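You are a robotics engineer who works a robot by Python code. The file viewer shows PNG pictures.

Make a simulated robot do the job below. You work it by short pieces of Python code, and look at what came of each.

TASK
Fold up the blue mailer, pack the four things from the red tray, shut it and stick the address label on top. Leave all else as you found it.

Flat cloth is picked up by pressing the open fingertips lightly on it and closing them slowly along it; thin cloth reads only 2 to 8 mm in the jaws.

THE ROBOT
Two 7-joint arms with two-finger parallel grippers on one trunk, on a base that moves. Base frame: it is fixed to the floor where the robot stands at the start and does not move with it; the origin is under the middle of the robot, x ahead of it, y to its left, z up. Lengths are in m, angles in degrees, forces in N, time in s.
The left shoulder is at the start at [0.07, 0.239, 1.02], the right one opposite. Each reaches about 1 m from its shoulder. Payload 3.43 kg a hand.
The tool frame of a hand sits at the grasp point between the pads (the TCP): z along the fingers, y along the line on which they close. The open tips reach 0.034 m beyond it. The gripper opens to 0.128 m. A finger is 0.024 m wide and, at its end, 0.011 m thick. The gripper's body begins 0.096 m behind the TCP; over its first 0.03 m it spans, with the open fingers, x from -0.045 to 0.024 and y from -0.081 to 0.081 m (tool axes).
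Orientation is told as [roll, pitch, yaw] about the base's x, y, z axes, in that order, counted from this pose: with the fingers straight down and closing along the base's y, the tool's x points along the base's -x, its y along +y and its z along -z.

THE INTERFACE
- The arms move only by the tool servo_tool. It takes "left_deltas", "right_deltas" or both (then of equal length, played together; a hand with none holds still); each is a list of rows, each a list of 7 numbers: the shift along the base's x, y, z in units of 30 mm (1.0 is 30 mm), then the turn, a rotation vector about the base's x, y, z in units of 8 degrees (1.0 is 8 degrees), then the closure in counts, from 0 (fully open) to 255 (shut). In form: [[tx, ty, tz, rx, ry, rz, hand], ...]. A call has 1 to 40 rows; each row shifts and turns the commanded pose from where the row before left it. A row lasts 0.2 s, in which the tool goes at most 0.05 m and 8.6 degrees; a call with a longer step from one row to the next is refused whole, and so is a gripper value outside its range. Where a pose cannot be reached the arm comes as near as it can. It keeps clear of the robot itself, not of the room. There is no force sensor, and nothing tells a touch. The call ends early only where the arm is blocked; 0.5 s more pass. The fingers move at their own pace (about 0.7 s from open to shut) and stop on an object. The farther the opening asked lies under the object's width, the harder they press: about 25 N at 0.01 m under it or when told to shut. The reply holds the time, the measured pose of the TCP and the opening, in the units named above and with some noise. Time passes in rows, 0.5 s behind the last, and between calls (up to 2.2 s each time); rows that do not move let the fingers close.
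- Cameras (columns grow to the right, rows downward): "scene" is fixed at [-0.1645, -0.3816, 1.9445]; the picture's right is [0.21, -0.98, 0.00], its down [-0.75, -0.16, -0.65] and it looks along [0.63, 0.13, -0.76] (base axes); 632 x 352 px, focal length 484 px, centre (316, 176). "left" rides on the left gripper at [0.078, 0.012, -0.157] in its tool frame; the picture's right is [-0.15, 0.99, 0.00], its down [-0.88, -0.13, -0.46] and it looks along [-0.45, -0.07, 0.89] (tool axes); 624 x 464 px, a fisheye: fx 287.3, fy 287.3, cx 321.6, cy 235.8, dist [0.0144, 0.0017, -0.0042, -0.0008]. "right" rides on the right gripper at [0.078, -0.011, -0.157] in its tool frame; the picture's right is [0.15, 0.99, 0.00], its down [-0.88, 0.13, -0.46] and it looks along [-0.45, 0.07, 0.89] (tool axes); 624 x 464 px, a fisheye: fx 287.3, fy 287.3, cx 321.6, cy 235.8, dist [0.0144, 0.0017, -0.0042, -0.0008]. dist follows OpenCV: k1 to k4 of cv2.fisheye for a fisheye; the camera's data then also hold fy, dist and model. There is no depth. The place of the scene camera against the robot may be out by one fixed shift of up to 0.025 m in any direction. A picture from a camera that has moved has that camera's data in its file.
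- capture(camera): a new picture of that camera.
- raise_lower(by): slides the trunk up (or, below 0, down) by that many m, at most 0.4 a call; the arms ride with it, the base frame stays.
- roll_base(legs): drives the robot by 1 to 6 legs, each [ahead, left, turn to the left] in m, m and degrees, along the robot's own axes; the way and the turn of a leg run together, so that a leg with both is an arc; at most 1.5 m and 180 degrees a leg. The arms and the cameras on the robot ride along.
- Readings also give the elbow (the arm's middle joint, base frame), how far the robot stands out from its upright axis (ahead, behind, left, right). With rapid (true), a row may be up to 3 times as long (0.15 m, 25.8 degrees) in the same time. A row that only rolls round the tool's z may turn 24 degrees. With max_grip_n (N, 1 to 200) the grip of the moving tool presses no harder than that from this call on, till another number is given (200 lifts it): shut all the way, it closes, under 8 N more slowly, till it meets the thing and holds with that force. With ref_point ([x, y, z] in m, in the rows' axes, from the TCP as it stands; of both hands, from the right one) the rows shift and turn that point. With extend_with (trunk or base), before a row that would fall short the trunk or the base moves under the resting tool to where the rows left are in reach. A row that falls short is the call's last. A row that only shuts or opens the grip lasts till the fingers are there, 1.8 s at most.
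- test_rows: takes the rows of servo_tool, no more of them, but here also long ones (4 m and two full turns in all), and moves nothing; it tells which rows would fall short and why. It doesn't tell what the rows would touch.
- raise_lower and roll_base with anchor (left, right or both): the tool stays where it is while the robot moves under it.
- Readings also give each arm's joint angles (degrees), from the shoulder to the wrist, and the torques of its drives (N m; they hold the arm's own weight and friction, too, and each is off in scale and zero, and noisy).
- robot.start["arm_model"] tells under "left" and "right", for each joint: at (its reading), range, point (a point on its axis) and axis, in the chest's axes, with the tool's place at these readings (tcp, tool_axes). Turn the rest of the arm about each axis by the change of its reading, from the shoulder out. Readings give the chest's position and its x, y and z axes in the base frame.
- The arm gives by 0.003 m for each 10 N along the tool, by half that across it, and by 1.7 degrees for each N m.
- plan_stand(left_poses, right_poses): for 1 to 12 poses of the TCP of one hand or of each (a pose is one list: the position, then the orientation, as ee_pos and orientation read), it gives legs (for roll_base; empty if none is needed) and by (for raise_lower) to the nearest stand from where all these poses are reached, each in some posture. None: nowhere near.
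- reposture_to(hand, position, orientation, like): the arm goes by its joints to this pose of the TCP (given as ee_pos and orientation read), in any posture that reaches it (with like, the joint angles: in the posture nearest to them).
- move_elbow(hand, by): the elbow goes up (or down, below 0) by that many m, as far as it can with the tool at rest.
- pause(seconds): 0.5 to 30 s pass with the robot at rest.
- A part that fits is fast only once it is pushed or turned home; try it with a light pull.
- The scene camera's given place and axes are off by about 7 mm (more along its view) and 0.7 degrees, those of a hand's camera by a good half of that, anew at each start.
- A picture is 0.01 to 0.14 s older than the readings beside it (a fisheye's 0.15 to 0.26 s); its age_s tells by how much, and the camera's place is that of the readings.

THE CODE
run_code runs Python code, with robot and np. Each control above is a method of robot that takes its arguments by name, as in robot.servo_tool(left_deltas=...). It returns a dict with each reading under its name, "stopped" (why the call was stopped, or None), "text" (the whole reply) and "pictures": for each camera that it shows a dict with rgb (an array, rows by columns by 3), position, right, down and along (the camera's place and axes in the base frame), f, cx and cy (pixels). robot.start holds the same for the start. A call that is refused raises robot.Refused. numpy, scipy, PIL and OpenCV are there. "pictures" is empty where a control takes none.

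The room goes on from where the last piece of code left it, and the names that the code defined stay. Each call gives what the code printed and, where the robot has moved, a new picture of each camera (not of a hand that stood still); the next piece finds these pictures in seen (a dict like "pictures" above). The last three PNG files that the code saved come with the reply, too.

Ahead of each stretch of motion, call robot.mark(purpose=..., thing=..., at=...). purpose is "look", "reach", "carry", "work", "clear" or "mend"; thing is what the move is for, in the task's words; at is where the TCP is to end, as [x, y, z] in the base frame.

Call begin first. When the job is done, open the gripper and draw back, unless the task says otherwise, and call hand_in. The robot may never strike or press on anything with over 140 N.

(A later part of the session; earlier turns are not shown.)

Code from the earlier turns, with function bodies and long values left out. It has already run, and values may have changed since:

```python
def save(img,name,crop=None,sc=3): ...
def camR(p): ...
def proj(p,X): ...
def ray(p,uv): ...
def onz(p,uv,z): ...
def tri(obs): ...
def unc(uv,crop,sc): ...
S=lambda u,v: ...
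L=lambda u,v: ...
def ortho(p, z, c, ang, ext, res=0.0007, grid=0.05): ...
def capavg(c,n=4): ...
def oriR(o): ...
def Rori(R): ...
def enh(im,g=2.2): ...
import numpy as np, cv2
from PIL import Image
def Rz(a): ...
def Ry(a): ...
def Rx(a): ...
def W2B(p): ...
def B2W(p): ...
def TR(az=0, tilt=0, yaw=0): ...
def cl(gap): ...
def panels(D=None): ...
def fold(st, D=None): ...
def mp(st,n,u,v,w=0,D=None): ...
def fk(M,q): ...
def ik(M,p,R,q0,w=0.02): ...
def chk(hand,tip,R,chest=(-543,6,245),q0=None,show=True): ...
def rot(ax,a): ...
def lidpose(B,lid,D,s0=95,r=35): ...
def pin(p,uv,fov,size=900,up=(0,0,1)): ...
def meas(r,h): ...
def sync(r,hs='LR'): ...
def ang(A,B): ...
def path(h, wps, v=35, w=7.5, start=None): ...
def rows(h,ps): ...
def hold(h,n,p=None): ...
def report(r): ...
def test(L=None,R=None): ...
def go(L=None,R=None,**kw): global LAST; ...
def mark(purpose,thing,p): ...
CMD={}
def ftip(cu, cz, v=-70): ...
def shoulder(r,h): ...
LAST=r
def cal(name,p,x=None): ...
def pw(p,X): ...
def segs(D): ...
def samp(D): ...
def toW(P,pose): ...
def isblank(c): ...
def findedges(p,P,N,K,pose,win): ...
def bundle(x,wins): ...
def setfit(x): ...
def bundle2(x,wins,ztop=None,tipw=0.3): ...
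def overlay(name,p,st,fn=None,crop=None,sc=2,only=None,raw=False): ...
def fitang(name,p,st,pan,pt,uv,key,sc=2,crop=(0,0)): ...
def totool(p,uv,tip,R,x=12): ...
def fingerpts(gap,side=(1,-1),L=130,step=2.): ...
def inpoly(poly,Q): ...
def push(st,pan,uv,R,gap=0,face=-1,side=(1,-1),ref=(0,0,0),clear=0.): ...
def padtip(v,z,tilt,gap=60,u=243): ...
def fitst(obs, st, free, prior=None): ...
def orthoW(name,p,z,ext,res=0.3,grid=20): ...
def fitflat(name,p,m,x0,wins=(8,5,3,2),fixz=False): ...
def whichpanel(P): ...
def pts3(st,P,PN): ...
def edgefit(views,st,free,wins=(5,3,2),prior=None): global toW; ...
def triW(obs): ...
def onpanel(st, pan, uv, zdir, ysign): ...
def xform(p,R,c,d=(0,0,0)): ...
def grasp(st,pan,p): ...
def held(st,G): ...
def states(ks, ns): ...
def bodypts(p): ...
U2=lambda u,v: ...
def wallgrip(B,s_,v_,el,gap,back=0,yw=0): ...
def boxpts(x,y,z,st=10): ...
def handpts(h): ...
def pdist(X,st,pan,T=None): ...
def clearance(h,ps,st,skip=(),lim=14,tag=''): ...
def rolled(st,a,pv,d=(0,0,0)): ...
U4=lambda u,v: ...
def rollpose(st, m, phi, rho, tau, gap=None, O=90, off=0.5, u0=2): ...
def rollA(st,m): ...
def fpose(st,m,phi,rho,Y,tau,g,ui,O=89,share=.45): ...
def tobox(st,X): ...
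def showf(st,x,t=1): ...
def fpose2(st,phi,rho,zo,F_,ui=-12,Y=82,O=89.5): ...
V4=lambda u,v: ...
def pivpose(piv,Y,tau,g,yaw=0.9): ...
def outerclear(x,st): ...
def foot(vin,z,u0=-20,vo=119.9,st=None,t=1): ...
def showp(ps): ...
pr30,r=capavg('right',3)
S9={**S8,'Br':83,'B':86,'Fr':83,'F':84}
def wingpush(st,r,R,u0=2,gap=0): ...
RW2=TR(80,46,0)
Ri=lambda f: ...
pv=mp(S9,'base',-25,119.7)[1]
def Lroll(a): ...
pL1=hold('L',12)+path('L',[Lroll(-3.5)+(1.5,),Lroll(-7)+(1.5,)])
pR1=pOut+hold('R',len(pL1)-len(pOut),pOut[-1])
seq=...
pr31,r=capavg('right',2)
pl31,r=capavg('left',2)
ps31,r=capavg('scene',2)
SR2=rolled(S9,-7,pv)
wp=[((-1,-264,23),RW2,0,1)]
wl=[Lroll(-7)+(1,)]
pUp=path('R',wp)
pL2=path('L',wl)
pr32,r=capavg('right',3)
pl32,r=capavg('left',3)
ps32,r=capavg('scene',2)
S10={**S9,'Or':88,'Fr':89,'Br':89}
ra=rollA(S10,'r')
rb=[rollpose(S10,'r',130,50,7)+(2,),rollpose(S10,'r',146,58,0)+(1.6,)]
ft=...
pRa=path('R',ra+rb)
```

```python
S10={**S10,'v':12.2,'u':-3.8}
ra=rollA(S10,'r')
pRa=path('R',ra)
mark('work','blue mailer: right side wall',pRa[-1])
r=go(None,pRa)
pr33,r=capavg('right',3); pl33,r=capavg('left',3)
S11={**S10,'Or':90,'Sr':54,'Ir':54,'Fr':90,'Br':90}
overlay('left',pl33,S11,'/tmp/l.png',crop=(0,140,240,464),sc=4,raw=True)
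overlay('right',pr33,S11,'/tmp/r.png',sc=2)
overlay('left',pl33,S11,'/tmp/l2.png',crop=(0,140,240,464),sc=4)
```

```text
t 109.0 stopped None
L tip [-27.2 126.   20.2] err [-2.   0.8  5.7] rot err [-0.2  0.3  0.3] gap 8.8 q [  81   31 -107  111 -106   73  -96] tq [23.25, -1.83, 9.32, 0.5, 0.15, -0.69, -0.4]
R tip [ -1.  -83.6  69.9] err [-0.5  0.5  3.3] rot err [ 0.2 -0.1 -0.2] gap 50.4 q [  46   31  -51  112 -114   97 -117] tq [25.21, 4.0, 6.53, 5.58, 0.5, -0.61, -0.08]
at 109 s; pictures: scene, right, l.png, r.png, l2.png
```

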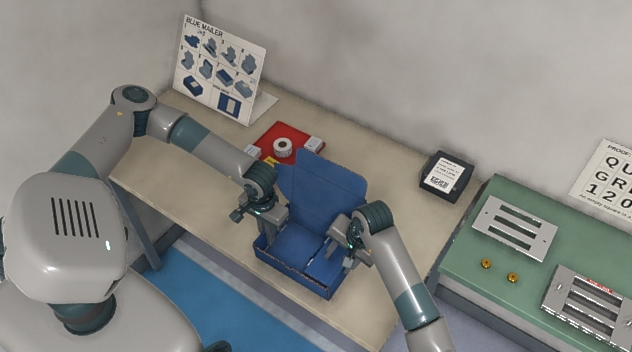

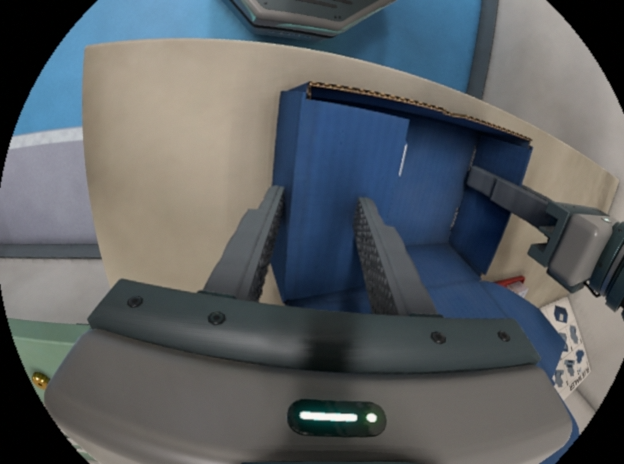

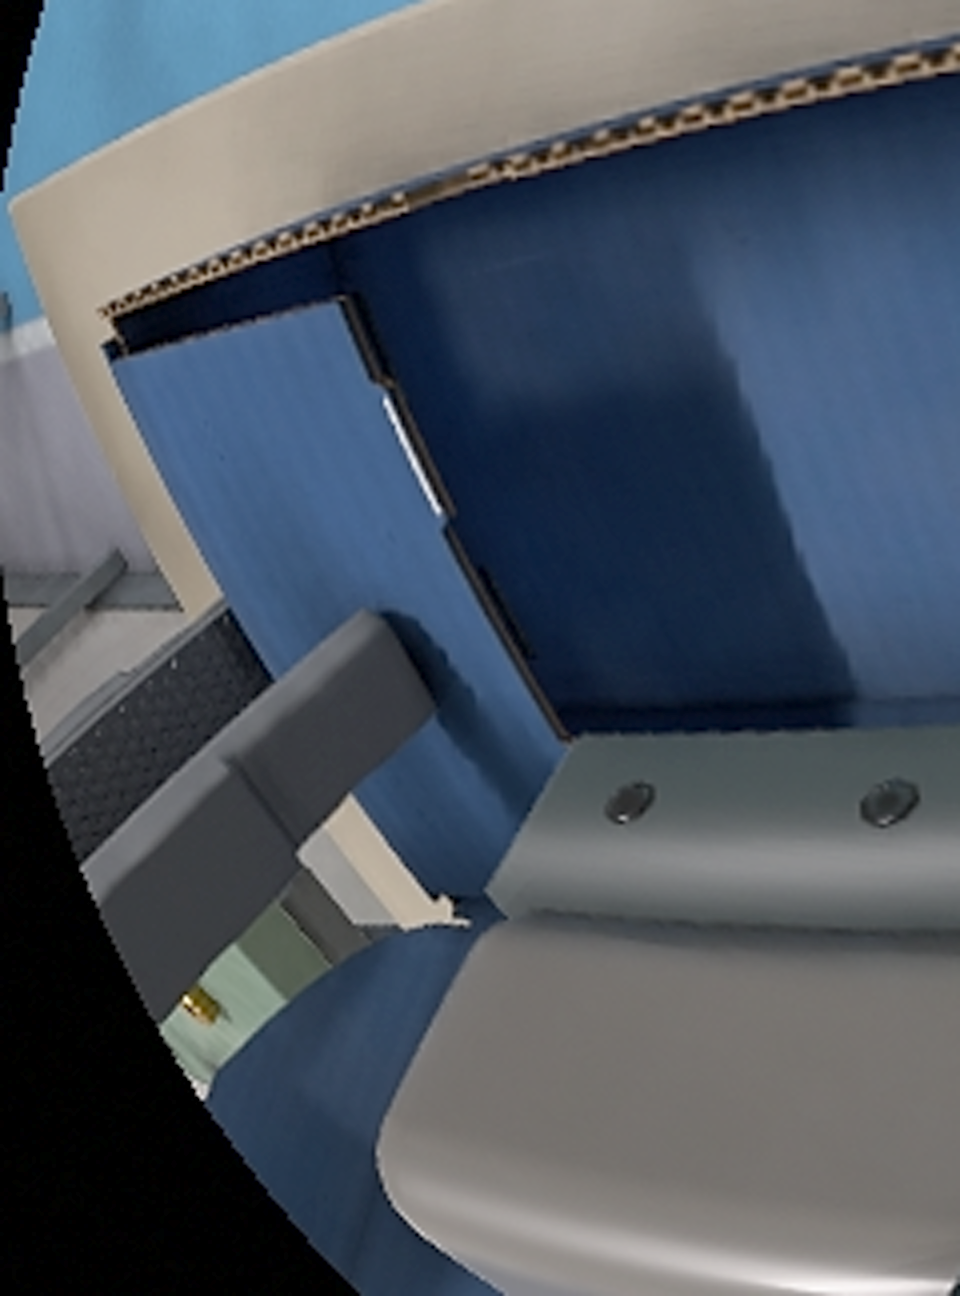

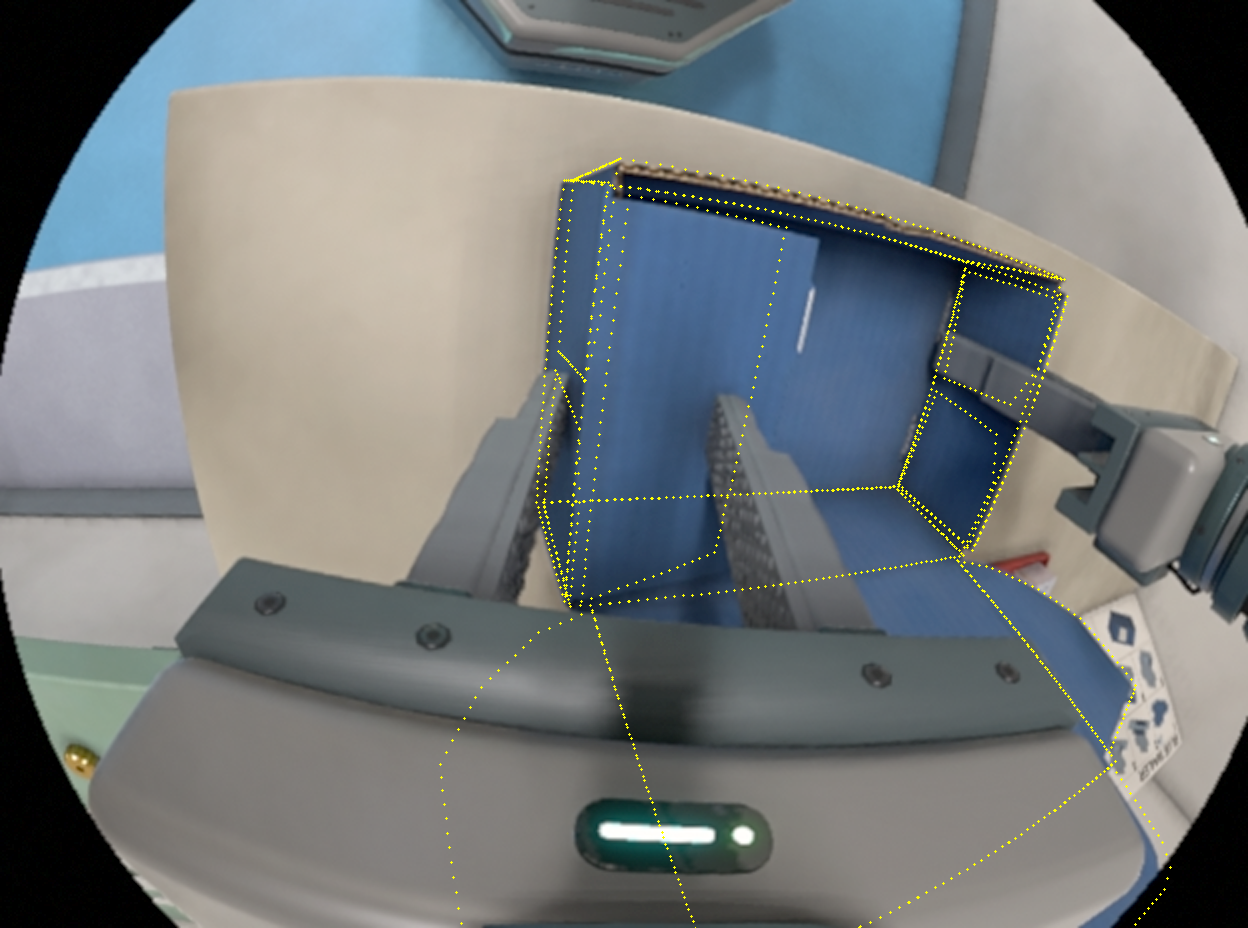

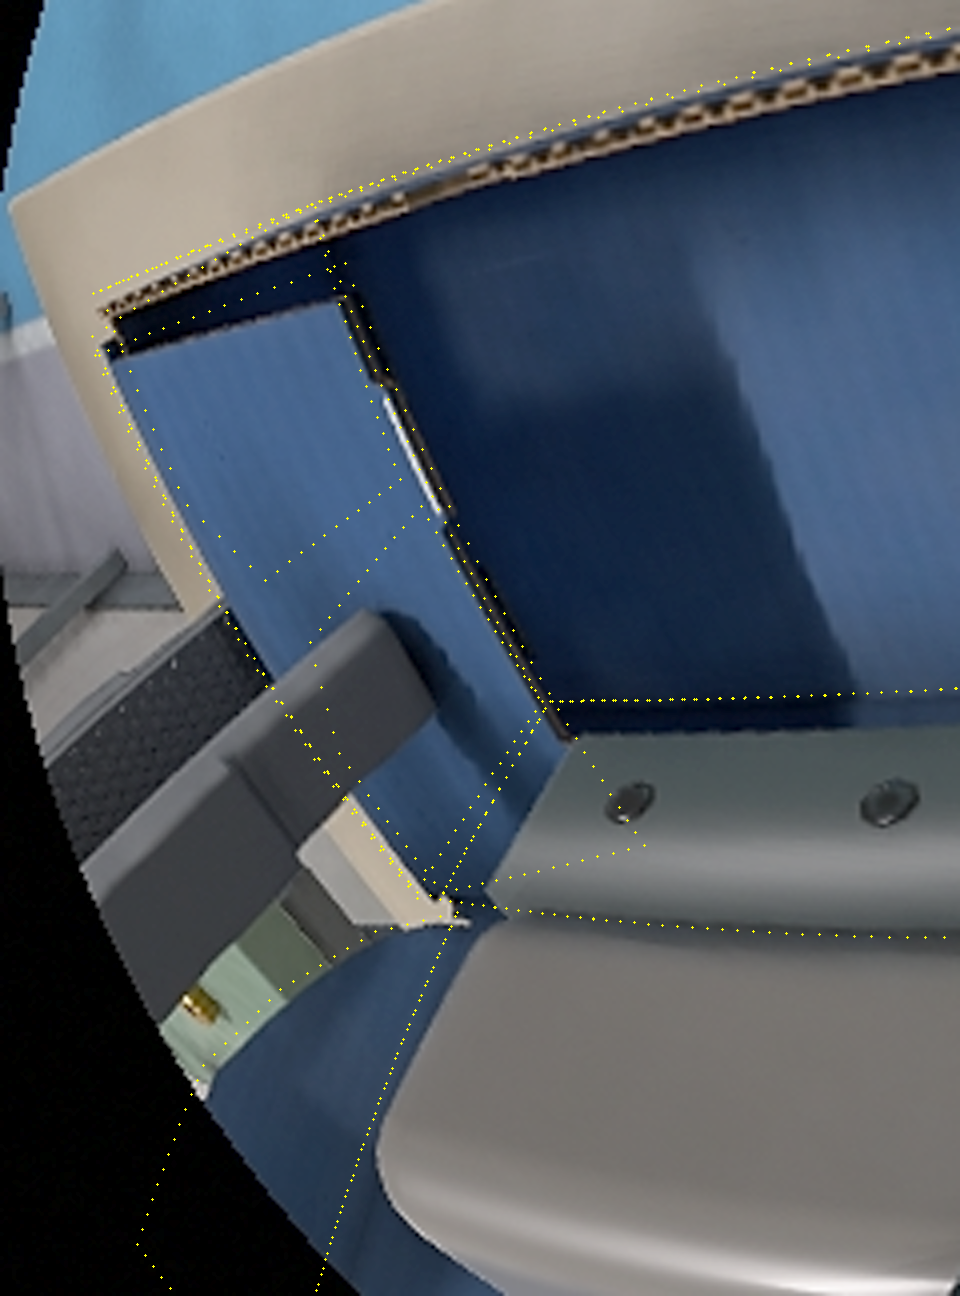

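```python
S11={**S11,'u':-3.2}
rb=[rollpose(S11,'r',130,50,7)+(2.2,),rollpose(S11,'r',146,58,0)+(1.8,)]
pRb=path('R',rb)
mark('work','blue mailer: right side wall',pRb[-1])
r=go(None,pRb)
pr34,r=capavg('right',3); pl34,r=capavg('left',3)
S12={**S11,'Sr':71,'Ir':71}
overlay('left',pl34,S12,'/tmp/l.png',crop=(0,140,240,464),sc=4,raw=True)
overlay('right',pr34,S12,'/tmp/r.png',sc=2)
```

```text
t 110.4 stopped None
L tip [-27.3 126.   20.1] err [-2.1  0.9  5.6] rot err [-0.2  0.3  0.4] gap 8.8 q [  81   31 -107  111 -105   73  -95] tq [23.39, -2.09, 9.0, 0.02, 0.11, -0.64, -0.24]
R tip [  0.1 -87.6  42.9] err [-0.1  0.2  4.2] rot err [-0.1  0.4  0. ] gap 40.8 q [  57   27  -70  107 -117  102 -108] tq [26.8, 2.03, 7.05, 4.6, 0.53, -0.75, 0.05]
at 110 s; pictures: scene, right, l.png, r.png
```

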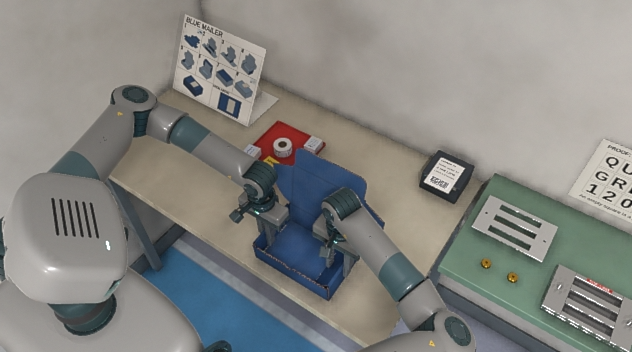

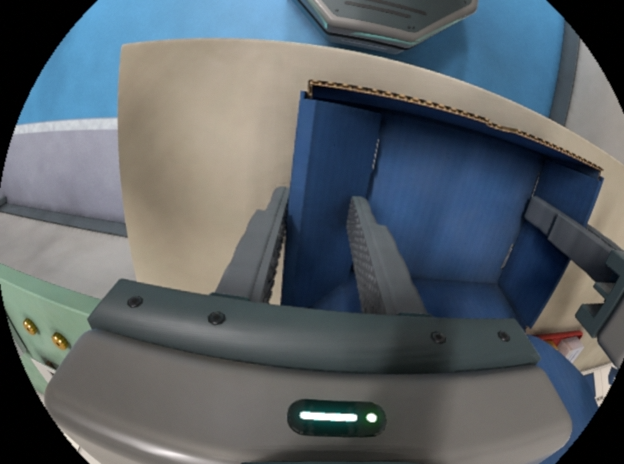

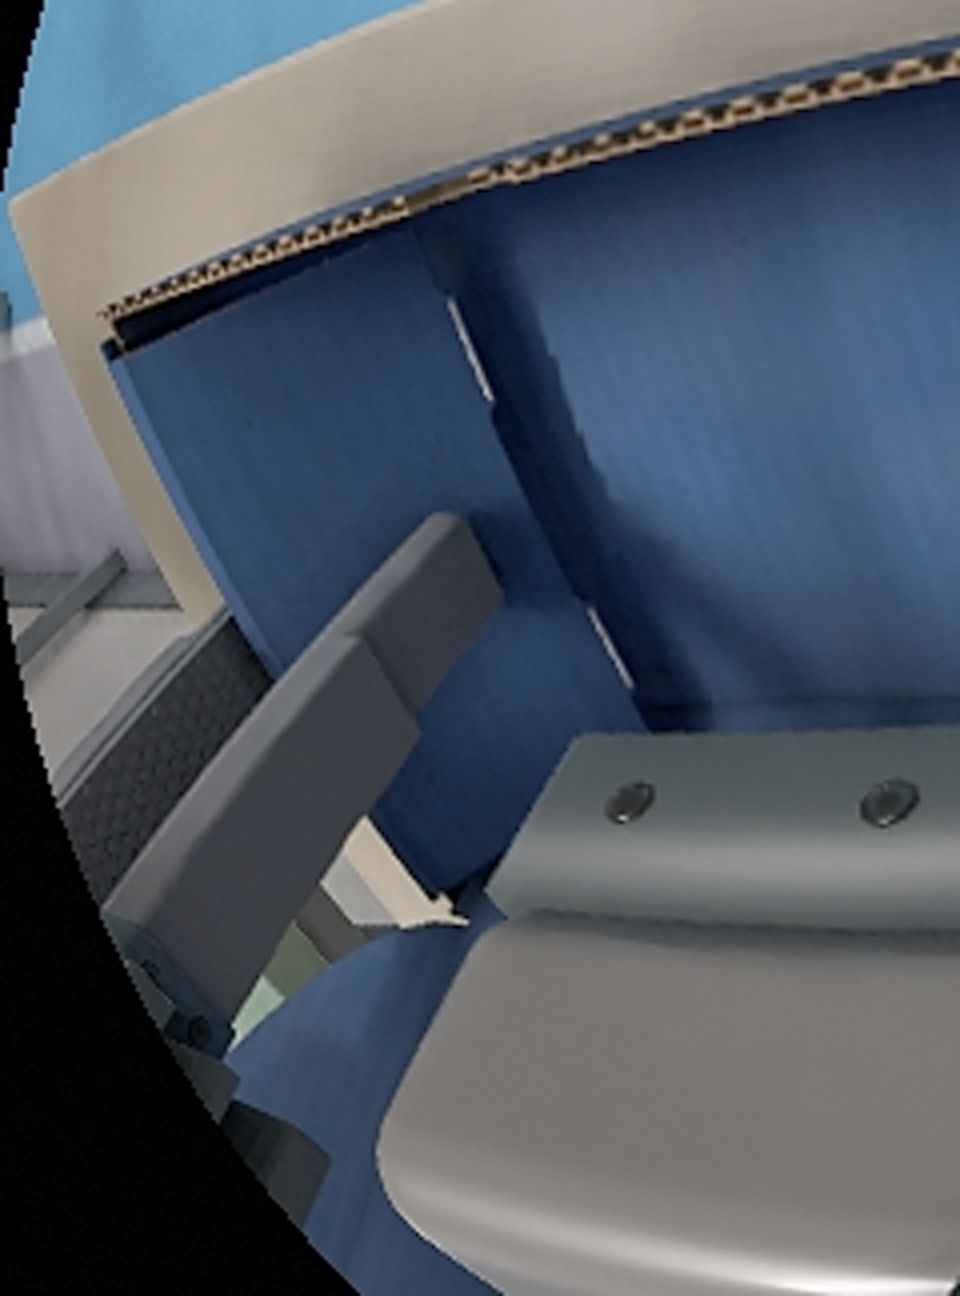

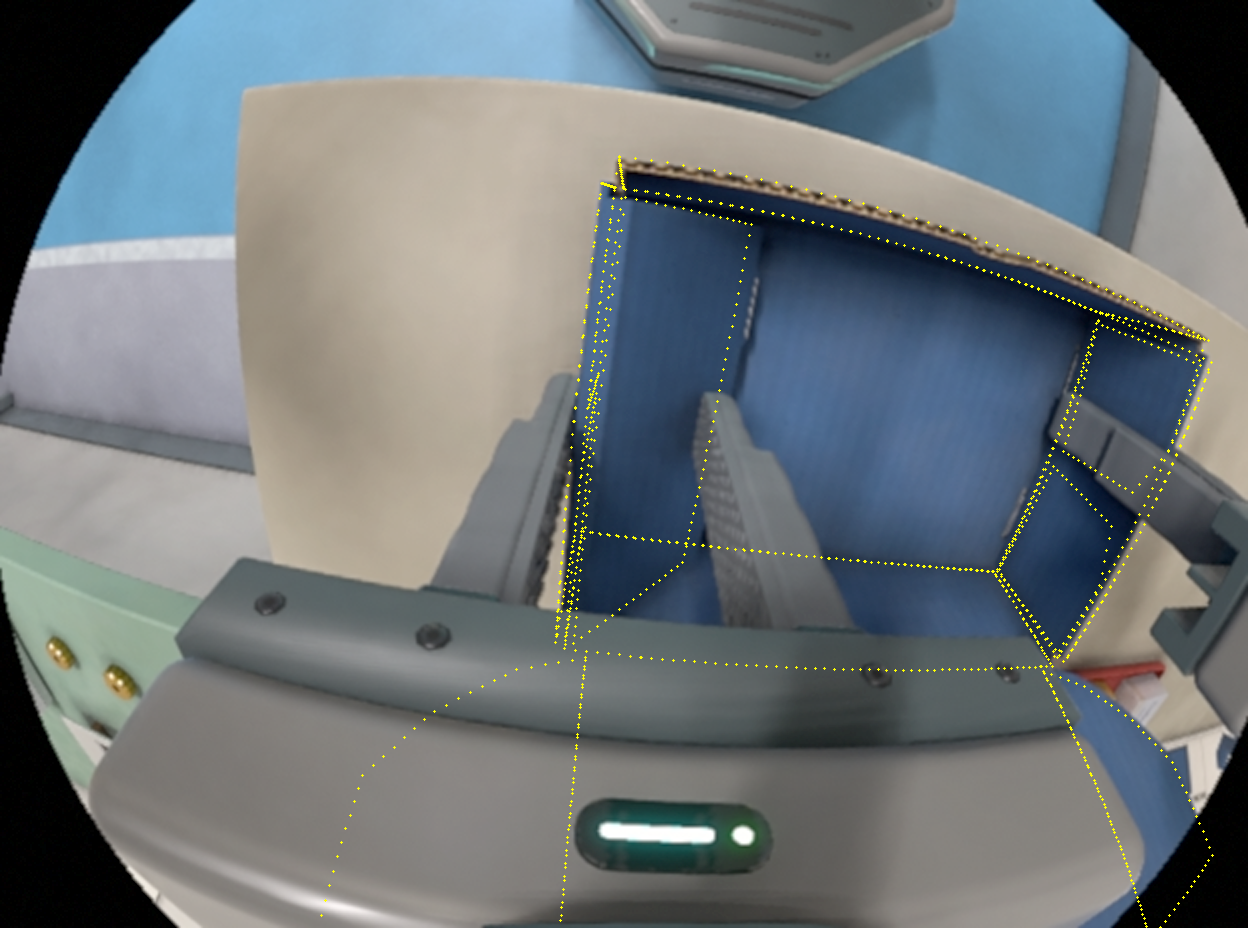

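```python
fo=lambda a,z: foot(a,z,u0=1,st=S12,t=-1)
last=fo(110.5,14); last=(last[0],last[1],0.)
pFt=path('R',[fo(79,21)+(2,),fo(87,14)+(1.5,),fo(100,14)+(2,),last+(2,)])
pFt+=hold('R',1,pFt[-1])
showp(pFt)
mark('work','blue mailer: right side wall',pFt[-1])
r=go(None,pFt)
pr35,r=capavg('right',3); pl35,r=capavg('left',3)
S13={**S12,'Sr':90,'Ir':90}
overlay('left',pl35,S13,'/tmp/l.png',crop=(0,140,240,464),sc=4,raw=True)
overlay('right',pr35,S13,'/tmp/r.png',sc=2,raw=True)
```

```text
[ -0.5 -87.3  29.1] z [ 0. -0. -1.] y [-0.01  1.   -0.  ] g 40.6
[ -0.8 -87.2  21.8] z [ 0. -0. -1.] y [-0.01  1.   -0.  ] g 40.9
[ -0.8 -88.9  16. ] z [ 0.  0. -1.] y [-0.01  1.    0.  ] g 36.6
[ -0.7 -92.   14. ] z [ 0.  0. -1.] y [-0.01  1.    0.  ] g 31.3
[ -0.7 -95.1  14. ] z [ 0.  0. -1.] y [-0.01  1.    0.  ] g 25.2
[ -0.7 -98.1  14. ] z [ 0.  0. -1.] y [-0.01  1.    0.  ] g 18.7
[  -0.6 -100.7   14. ] z [ 0.  0. -1.] y [-0.01  1.    0.  ] g 9.3
[  -0.6 -103.    14. ] z [ 0.  0. -1.] y [-0.01  1.    0.  ] g 0.0
[  -0.6 -103.    14. ] z [ 0.  0. -1.] y [-0.01  1.    0.  ] g 0.0
t 112.7 stopped None
L tip [-27.1 127.6  17.5] err [-1.9  2.4  3. ] rot err [-0.1  0.2  0.4] gap 8.8 q [  81   31 -107  111 -106   73  -96] tq [23.76, -3.52, 10.15, 0.47, 0.21, -1.09, -0.16]
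R tip [  -1.1 -102.6   20.6] err [-0.6  0.4  6.6] rot err [-0.1 -0.   0.2] gap 8.5 q [  56   29  -71  107 -118   99 -110] tq [24.14, 1.27, 5.64, 4.35, 0.4, -0.91, 0.07]
at 113 s; pictures: scene, right, l.png, r.png
```

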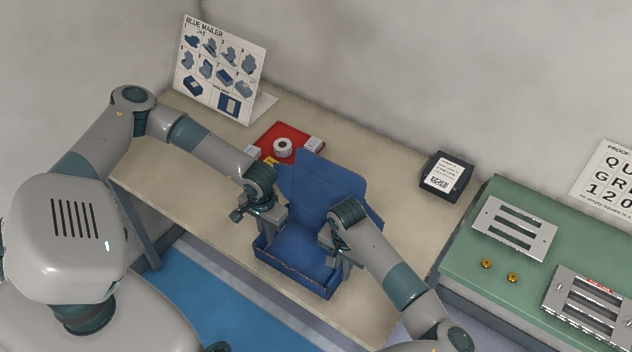

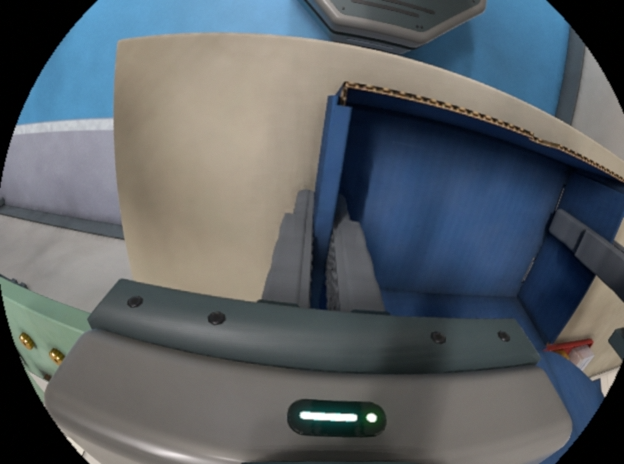

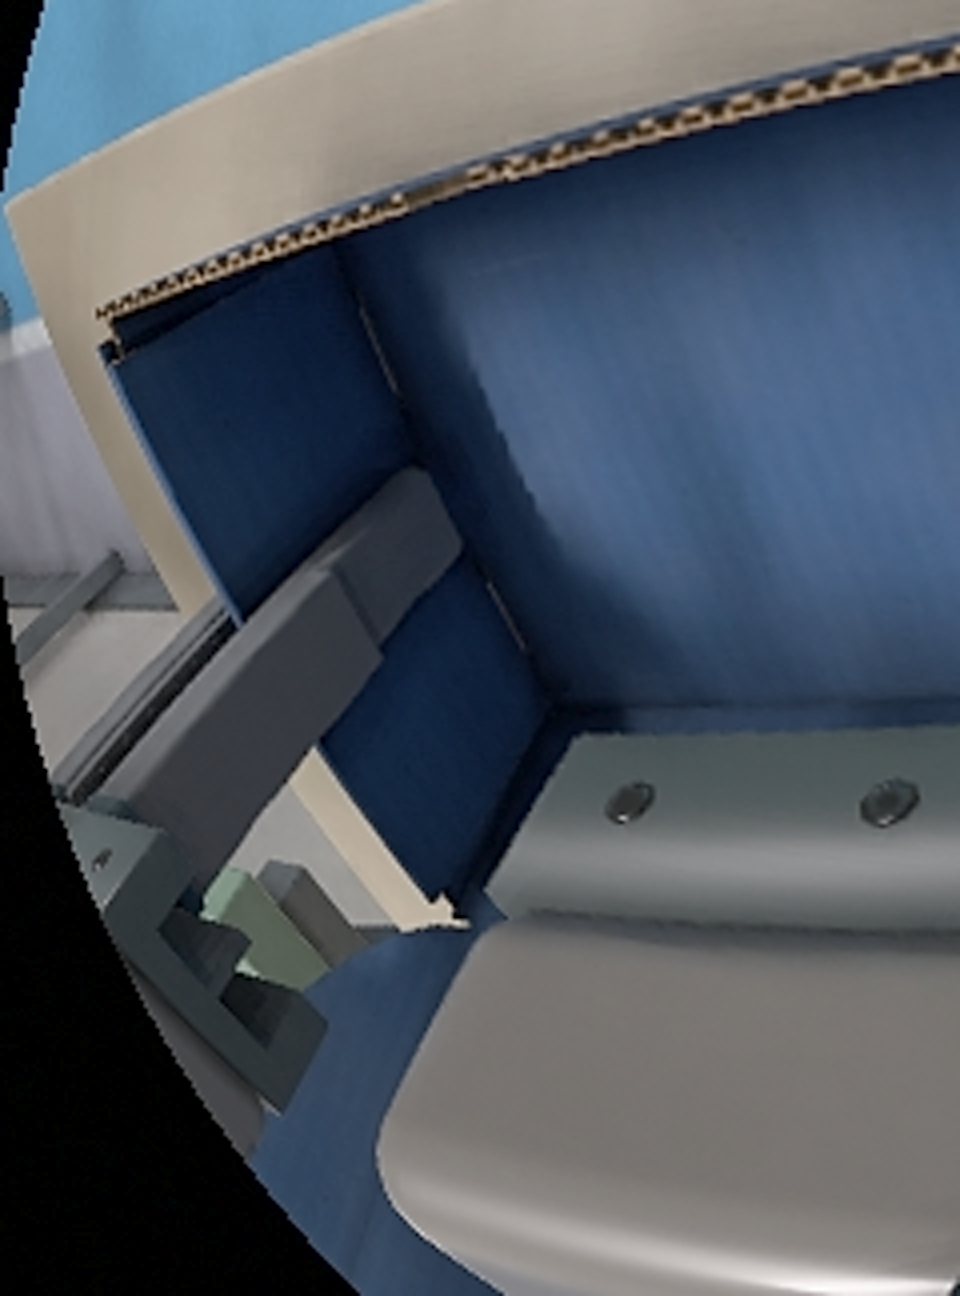

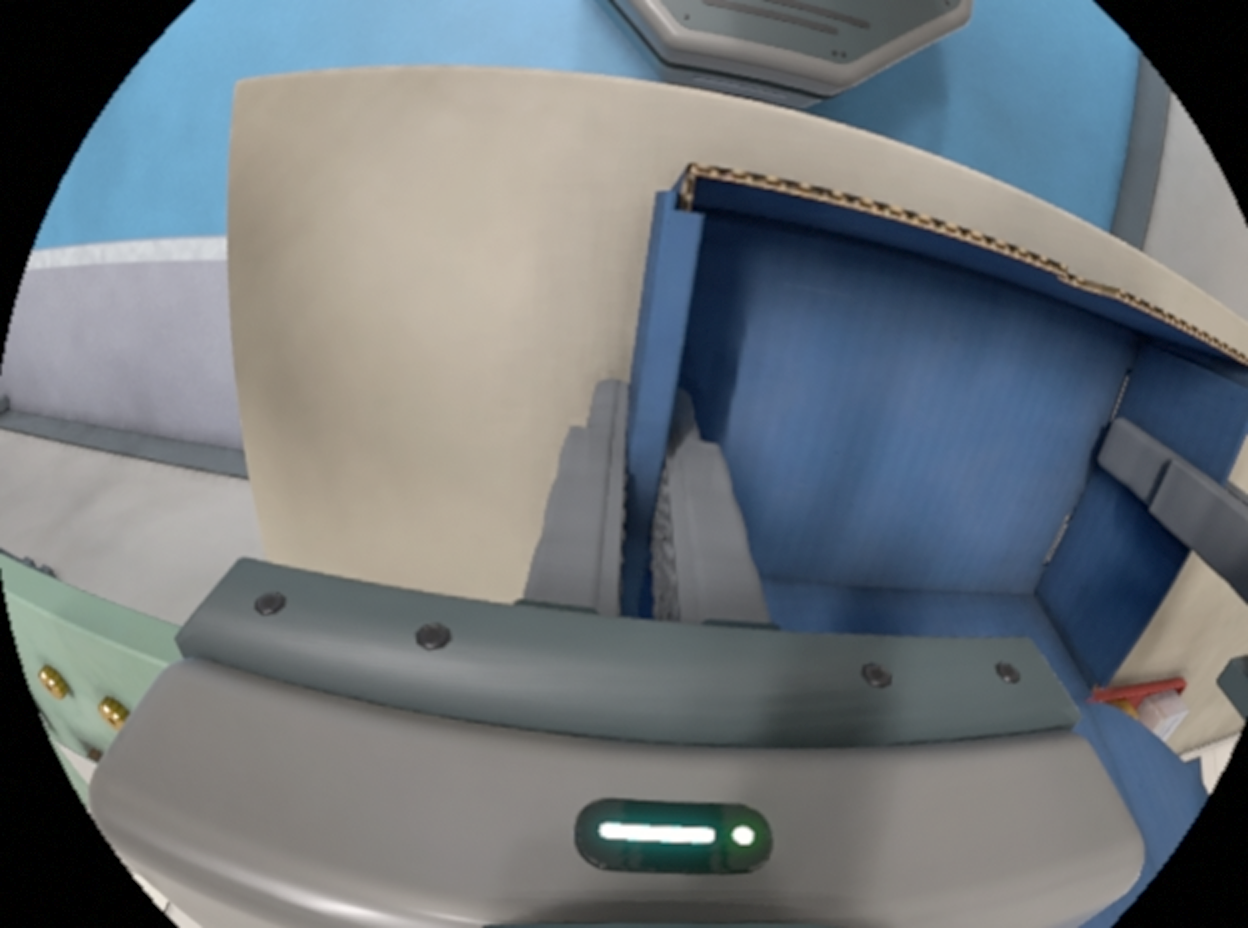

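```python
print(LAST['text'][:400]); print([k for k in LAST.keys()])
pr35,r=capavg('right',8); pl35,r=capavg('left',8)
def zoom(p,crop,sc,g=0.55):
    im=p['rgb'][crop[1]:crop[3],crop[0]:crop[2]]
    im=cv2.resize(im,None,fx=sc,fy=sc,interpolation=cv2.INTER_CUBIC)
    return (255*(im/255.)**g).astype(np.uint8)
a=zoom(pl35,(70,190,160,330),7); b=zoom(pr35,(505,165,595,305),7)
Image.fromarray(np.hstack([a,b])).save('/tmp/z.png')
```

```text
t: 112.7
left_ee_pos: [0.5217, -0.0926, 0.8265]
left_orientation: [-0.1, 0.2, -22.1]
left_finger_gap: 0.0088
left_joint angles: [81.0, 30.6, -106.7, 111.0, -105.5, 73.4, -95.5]
left_joint torques: [23.76, -3.52, 10.15, 0.47, 0.21, -1.09, -0.16]
left_elbow: [0.5787, 0.2245, 1.1712]
right_ee_pos: [0.4544, -0.3142, 0.8296]
right_orientation: [-0.1, 0.0, -22.3]
right_finger_gap: 0.0085
right_joint ang
['stopped', 'text', 't', 'left_ee_pos', 'left_orientation', 'left_finger_gap', 'left_joint angles', 'left_joint torques', 'left_elbow', 'right_ee_pos', 'right_orientation', 'right_finger_gap', 'right_joint angles', 'right_joint torques', 'right_elbow', "right joints allow a turn about the tool's z of", 'trunk travel left (down, up)', 'robot x, y, heading', 'stands out', 'chest position', 'chest axes', 'pictures']
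at 113 s; pictures: z.png
```

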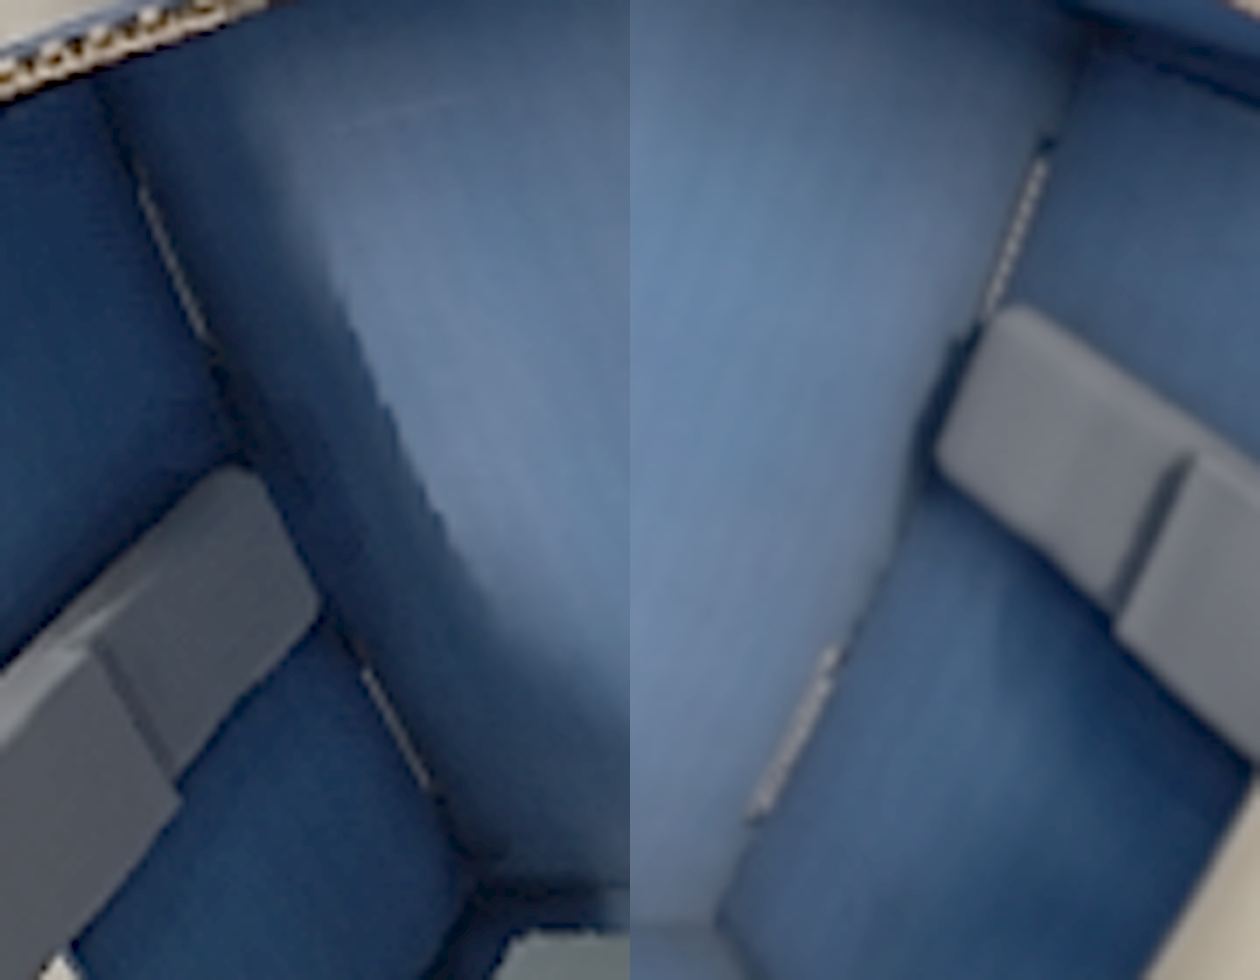

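```python
a=zoom(pl35,(10,205,90,305),8,0.7); b=zoom(pl34,(10,205,90,305),8,0.7)
c=zoom(pr35,(300,70,380,170),8,0.7); d=zoom(pl35,(275,120,355,220),8,0.7)
Image.fromarray(np.vstack([np.hstack([a,b]),np.hstack([c,d])])).save('/tmp/z.png')
a=zoom(pr33,(440,120,570,290),6,0.7); b=zoom(pr30,(290,40,460,210),6,0.7)
Image.fromarray(np.hstack([a,b])).save('/tmp/z2.png')
```

```text
at 113 s; pictures: z.png, z2.png
```

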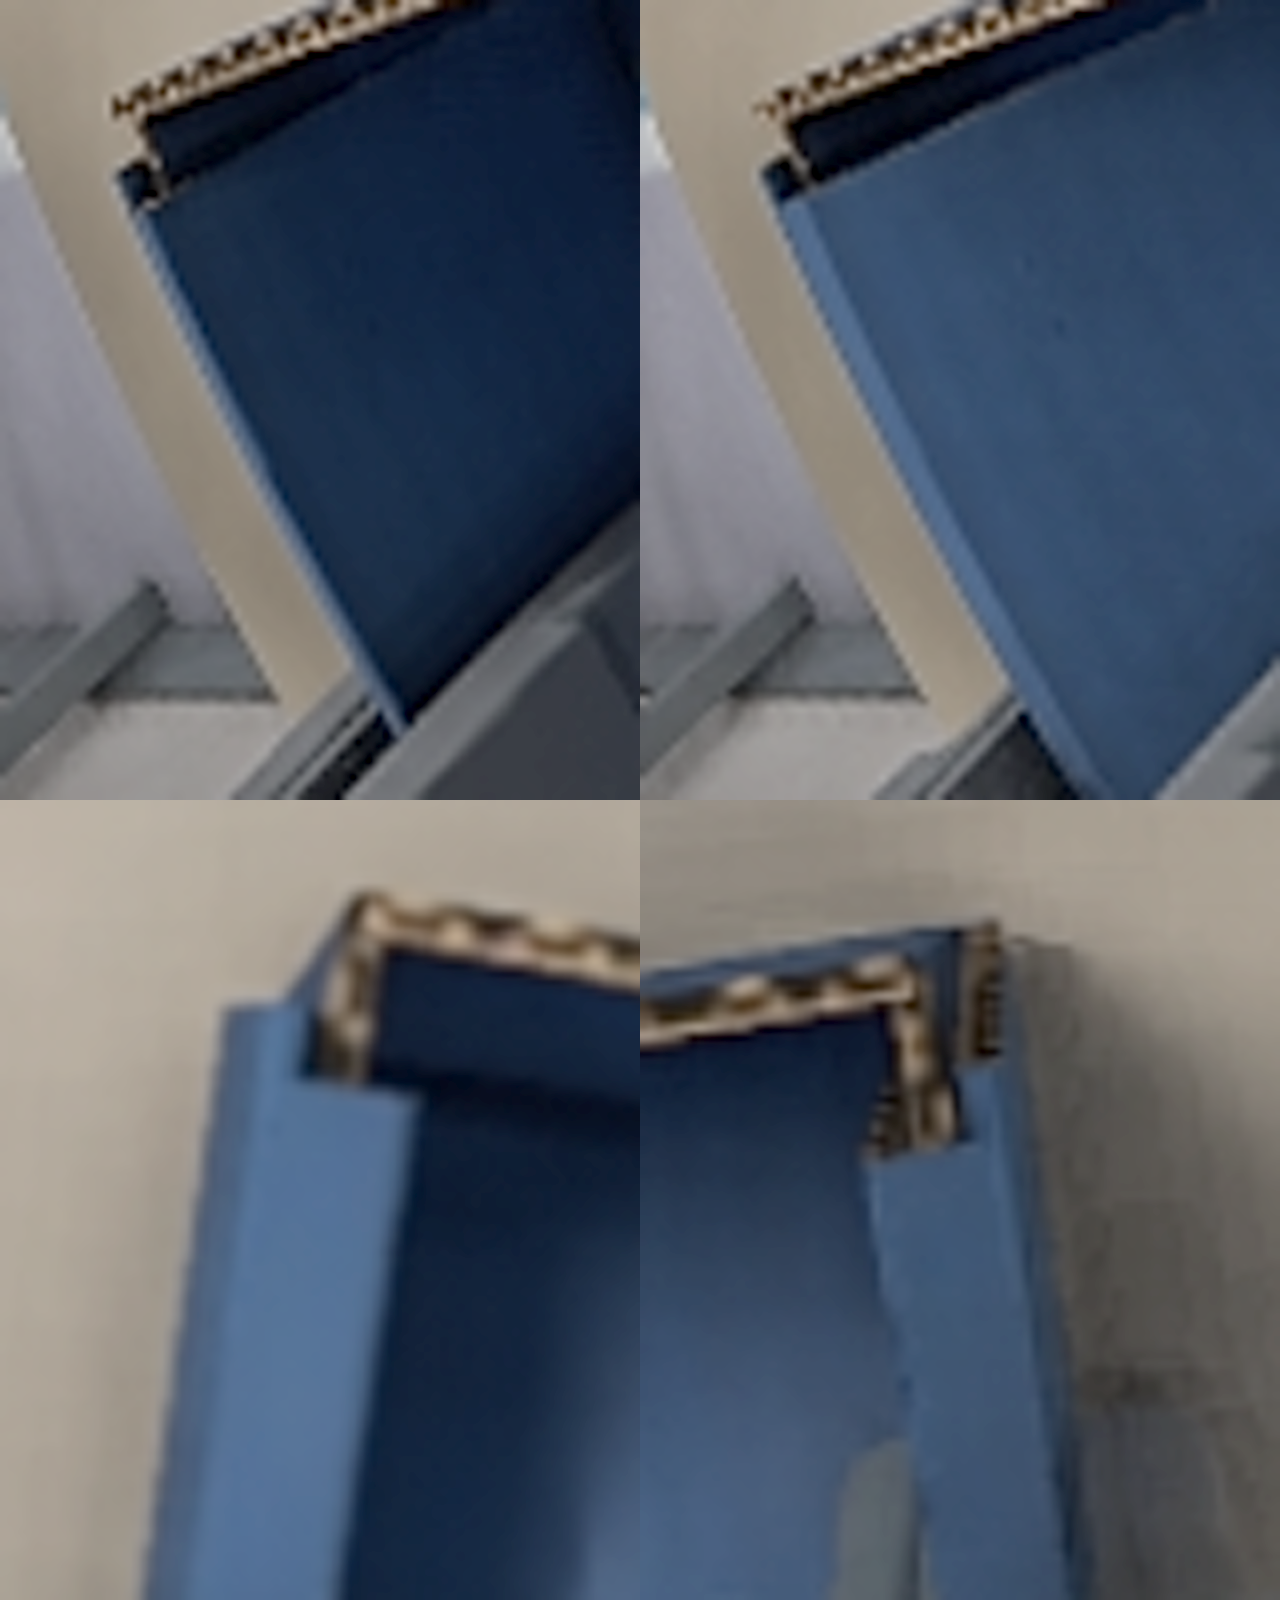

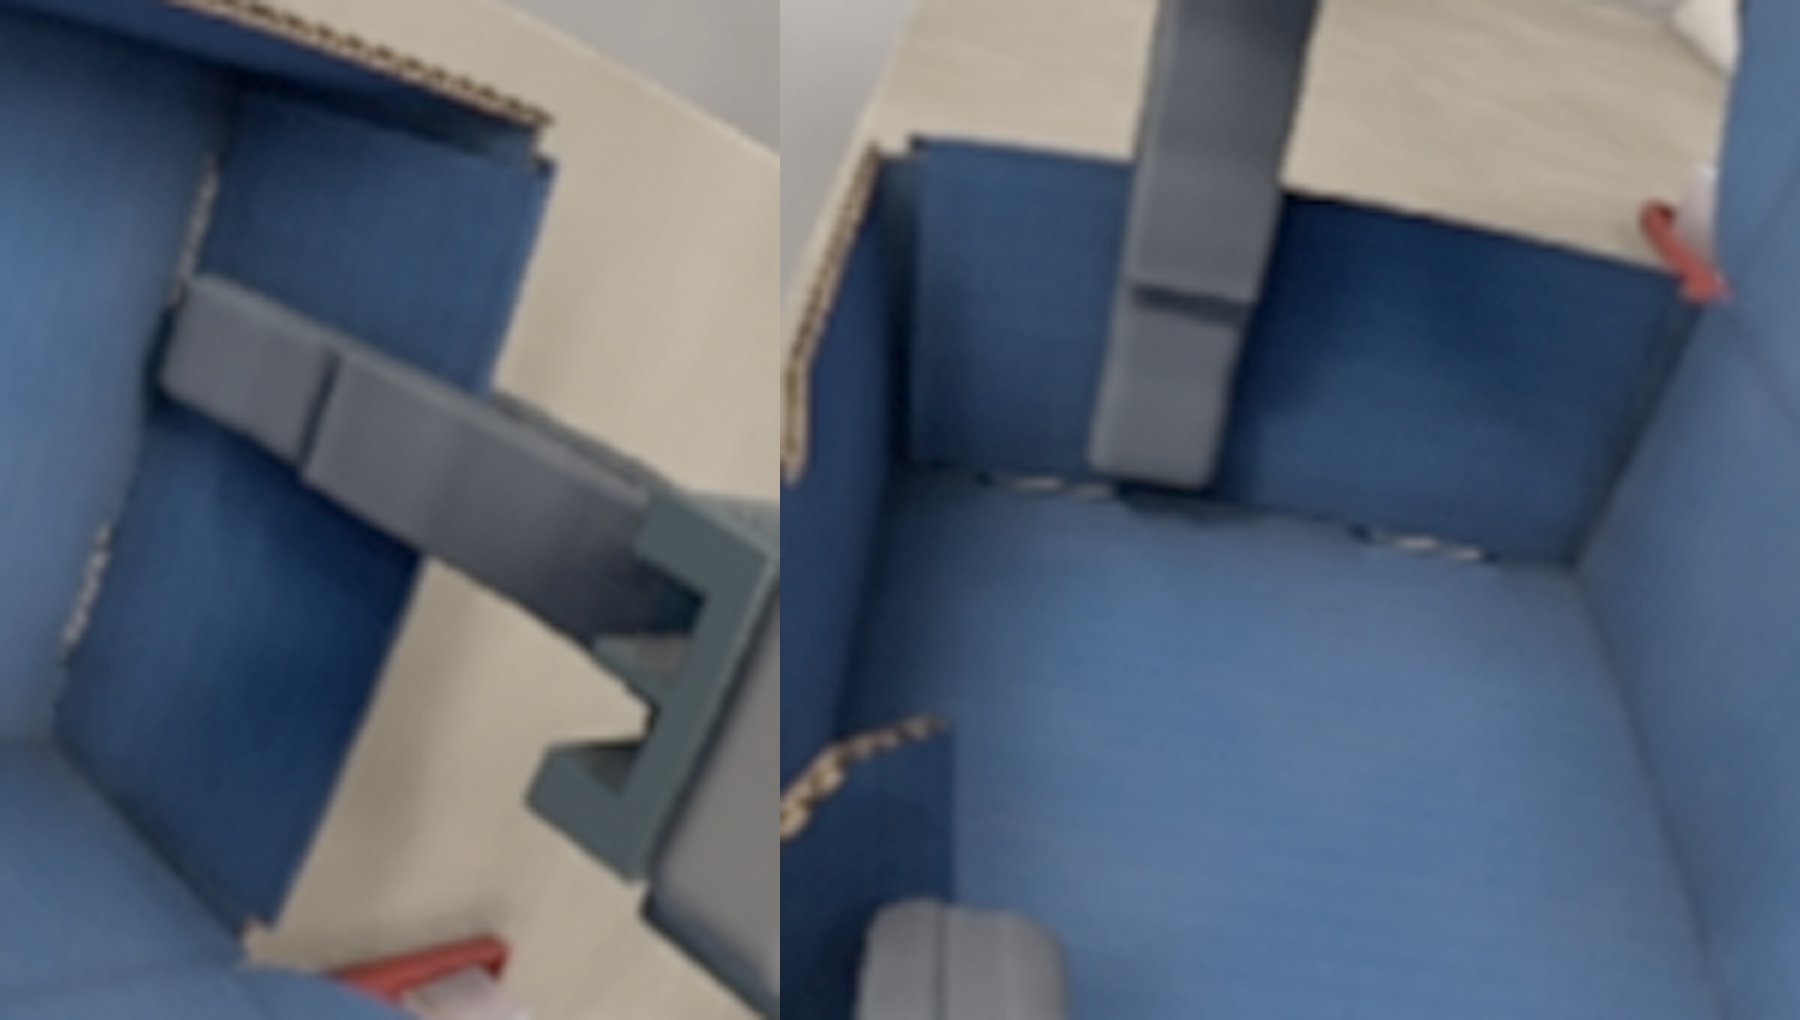

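```python
def wallpose(h,gap,z,shift=0,u0=None):
    p=CMD[h]; t=1 if h=='L' else -1
    X=p[0].copy(); X[2]=z; X[1]=(127.4 if h=='L' else -102.6)-t*shift
    return (X,p[1],gap)
pl_=path('L',[wallpose('L',18,17,3.5)+(2,)]); pr_=path('R',[wallpose('R',18,17,3.5)+(2,)])
mark('clear','blue mailer: side walls',pl_[-1])
r=go(pl_,pr_)
pr36,r=capavg('right',6); pl36,r=capavg('left',6)
a=zoom(pl36,(10,190,170,390),5); b=zoom(pr36,(464,150,624,350),5)
Image.fromarray(np.hstack([a,b])).save('/tmp/z.png')
a=zoom(pl36,(250,120,390,320),5,.7); b=zoom(pr36,(250,70,390,270),5,.7)
Image.fromarray(np.hstack([a,b])).save('/tmp/z2.png')
```

```text
t 114.1 stopped None
L tip [-26.5 124.6  19.9] err [-1.3  0.7  2.9] rot err [-0.   0.3 -0.3] gap 17.7 q [  81   30 -107  111 -105   74  -96] tq [25.26, -1.31, 9.97, 0.04, -0.33, -0.07, -0.03]
R tip [ -1.4 -98.4  18.6] err [-0.8  0.7  1.6] rot err [0.  0.  0.3] gap 18.0 q [  56   28  -71  107 -119   99 -110] tq [29.67, 3.73, 8.62, 5.48, 0.44, -0.11, -0.18]
at 114 s; pictures: scene, right, left, z.png, z2.png
```

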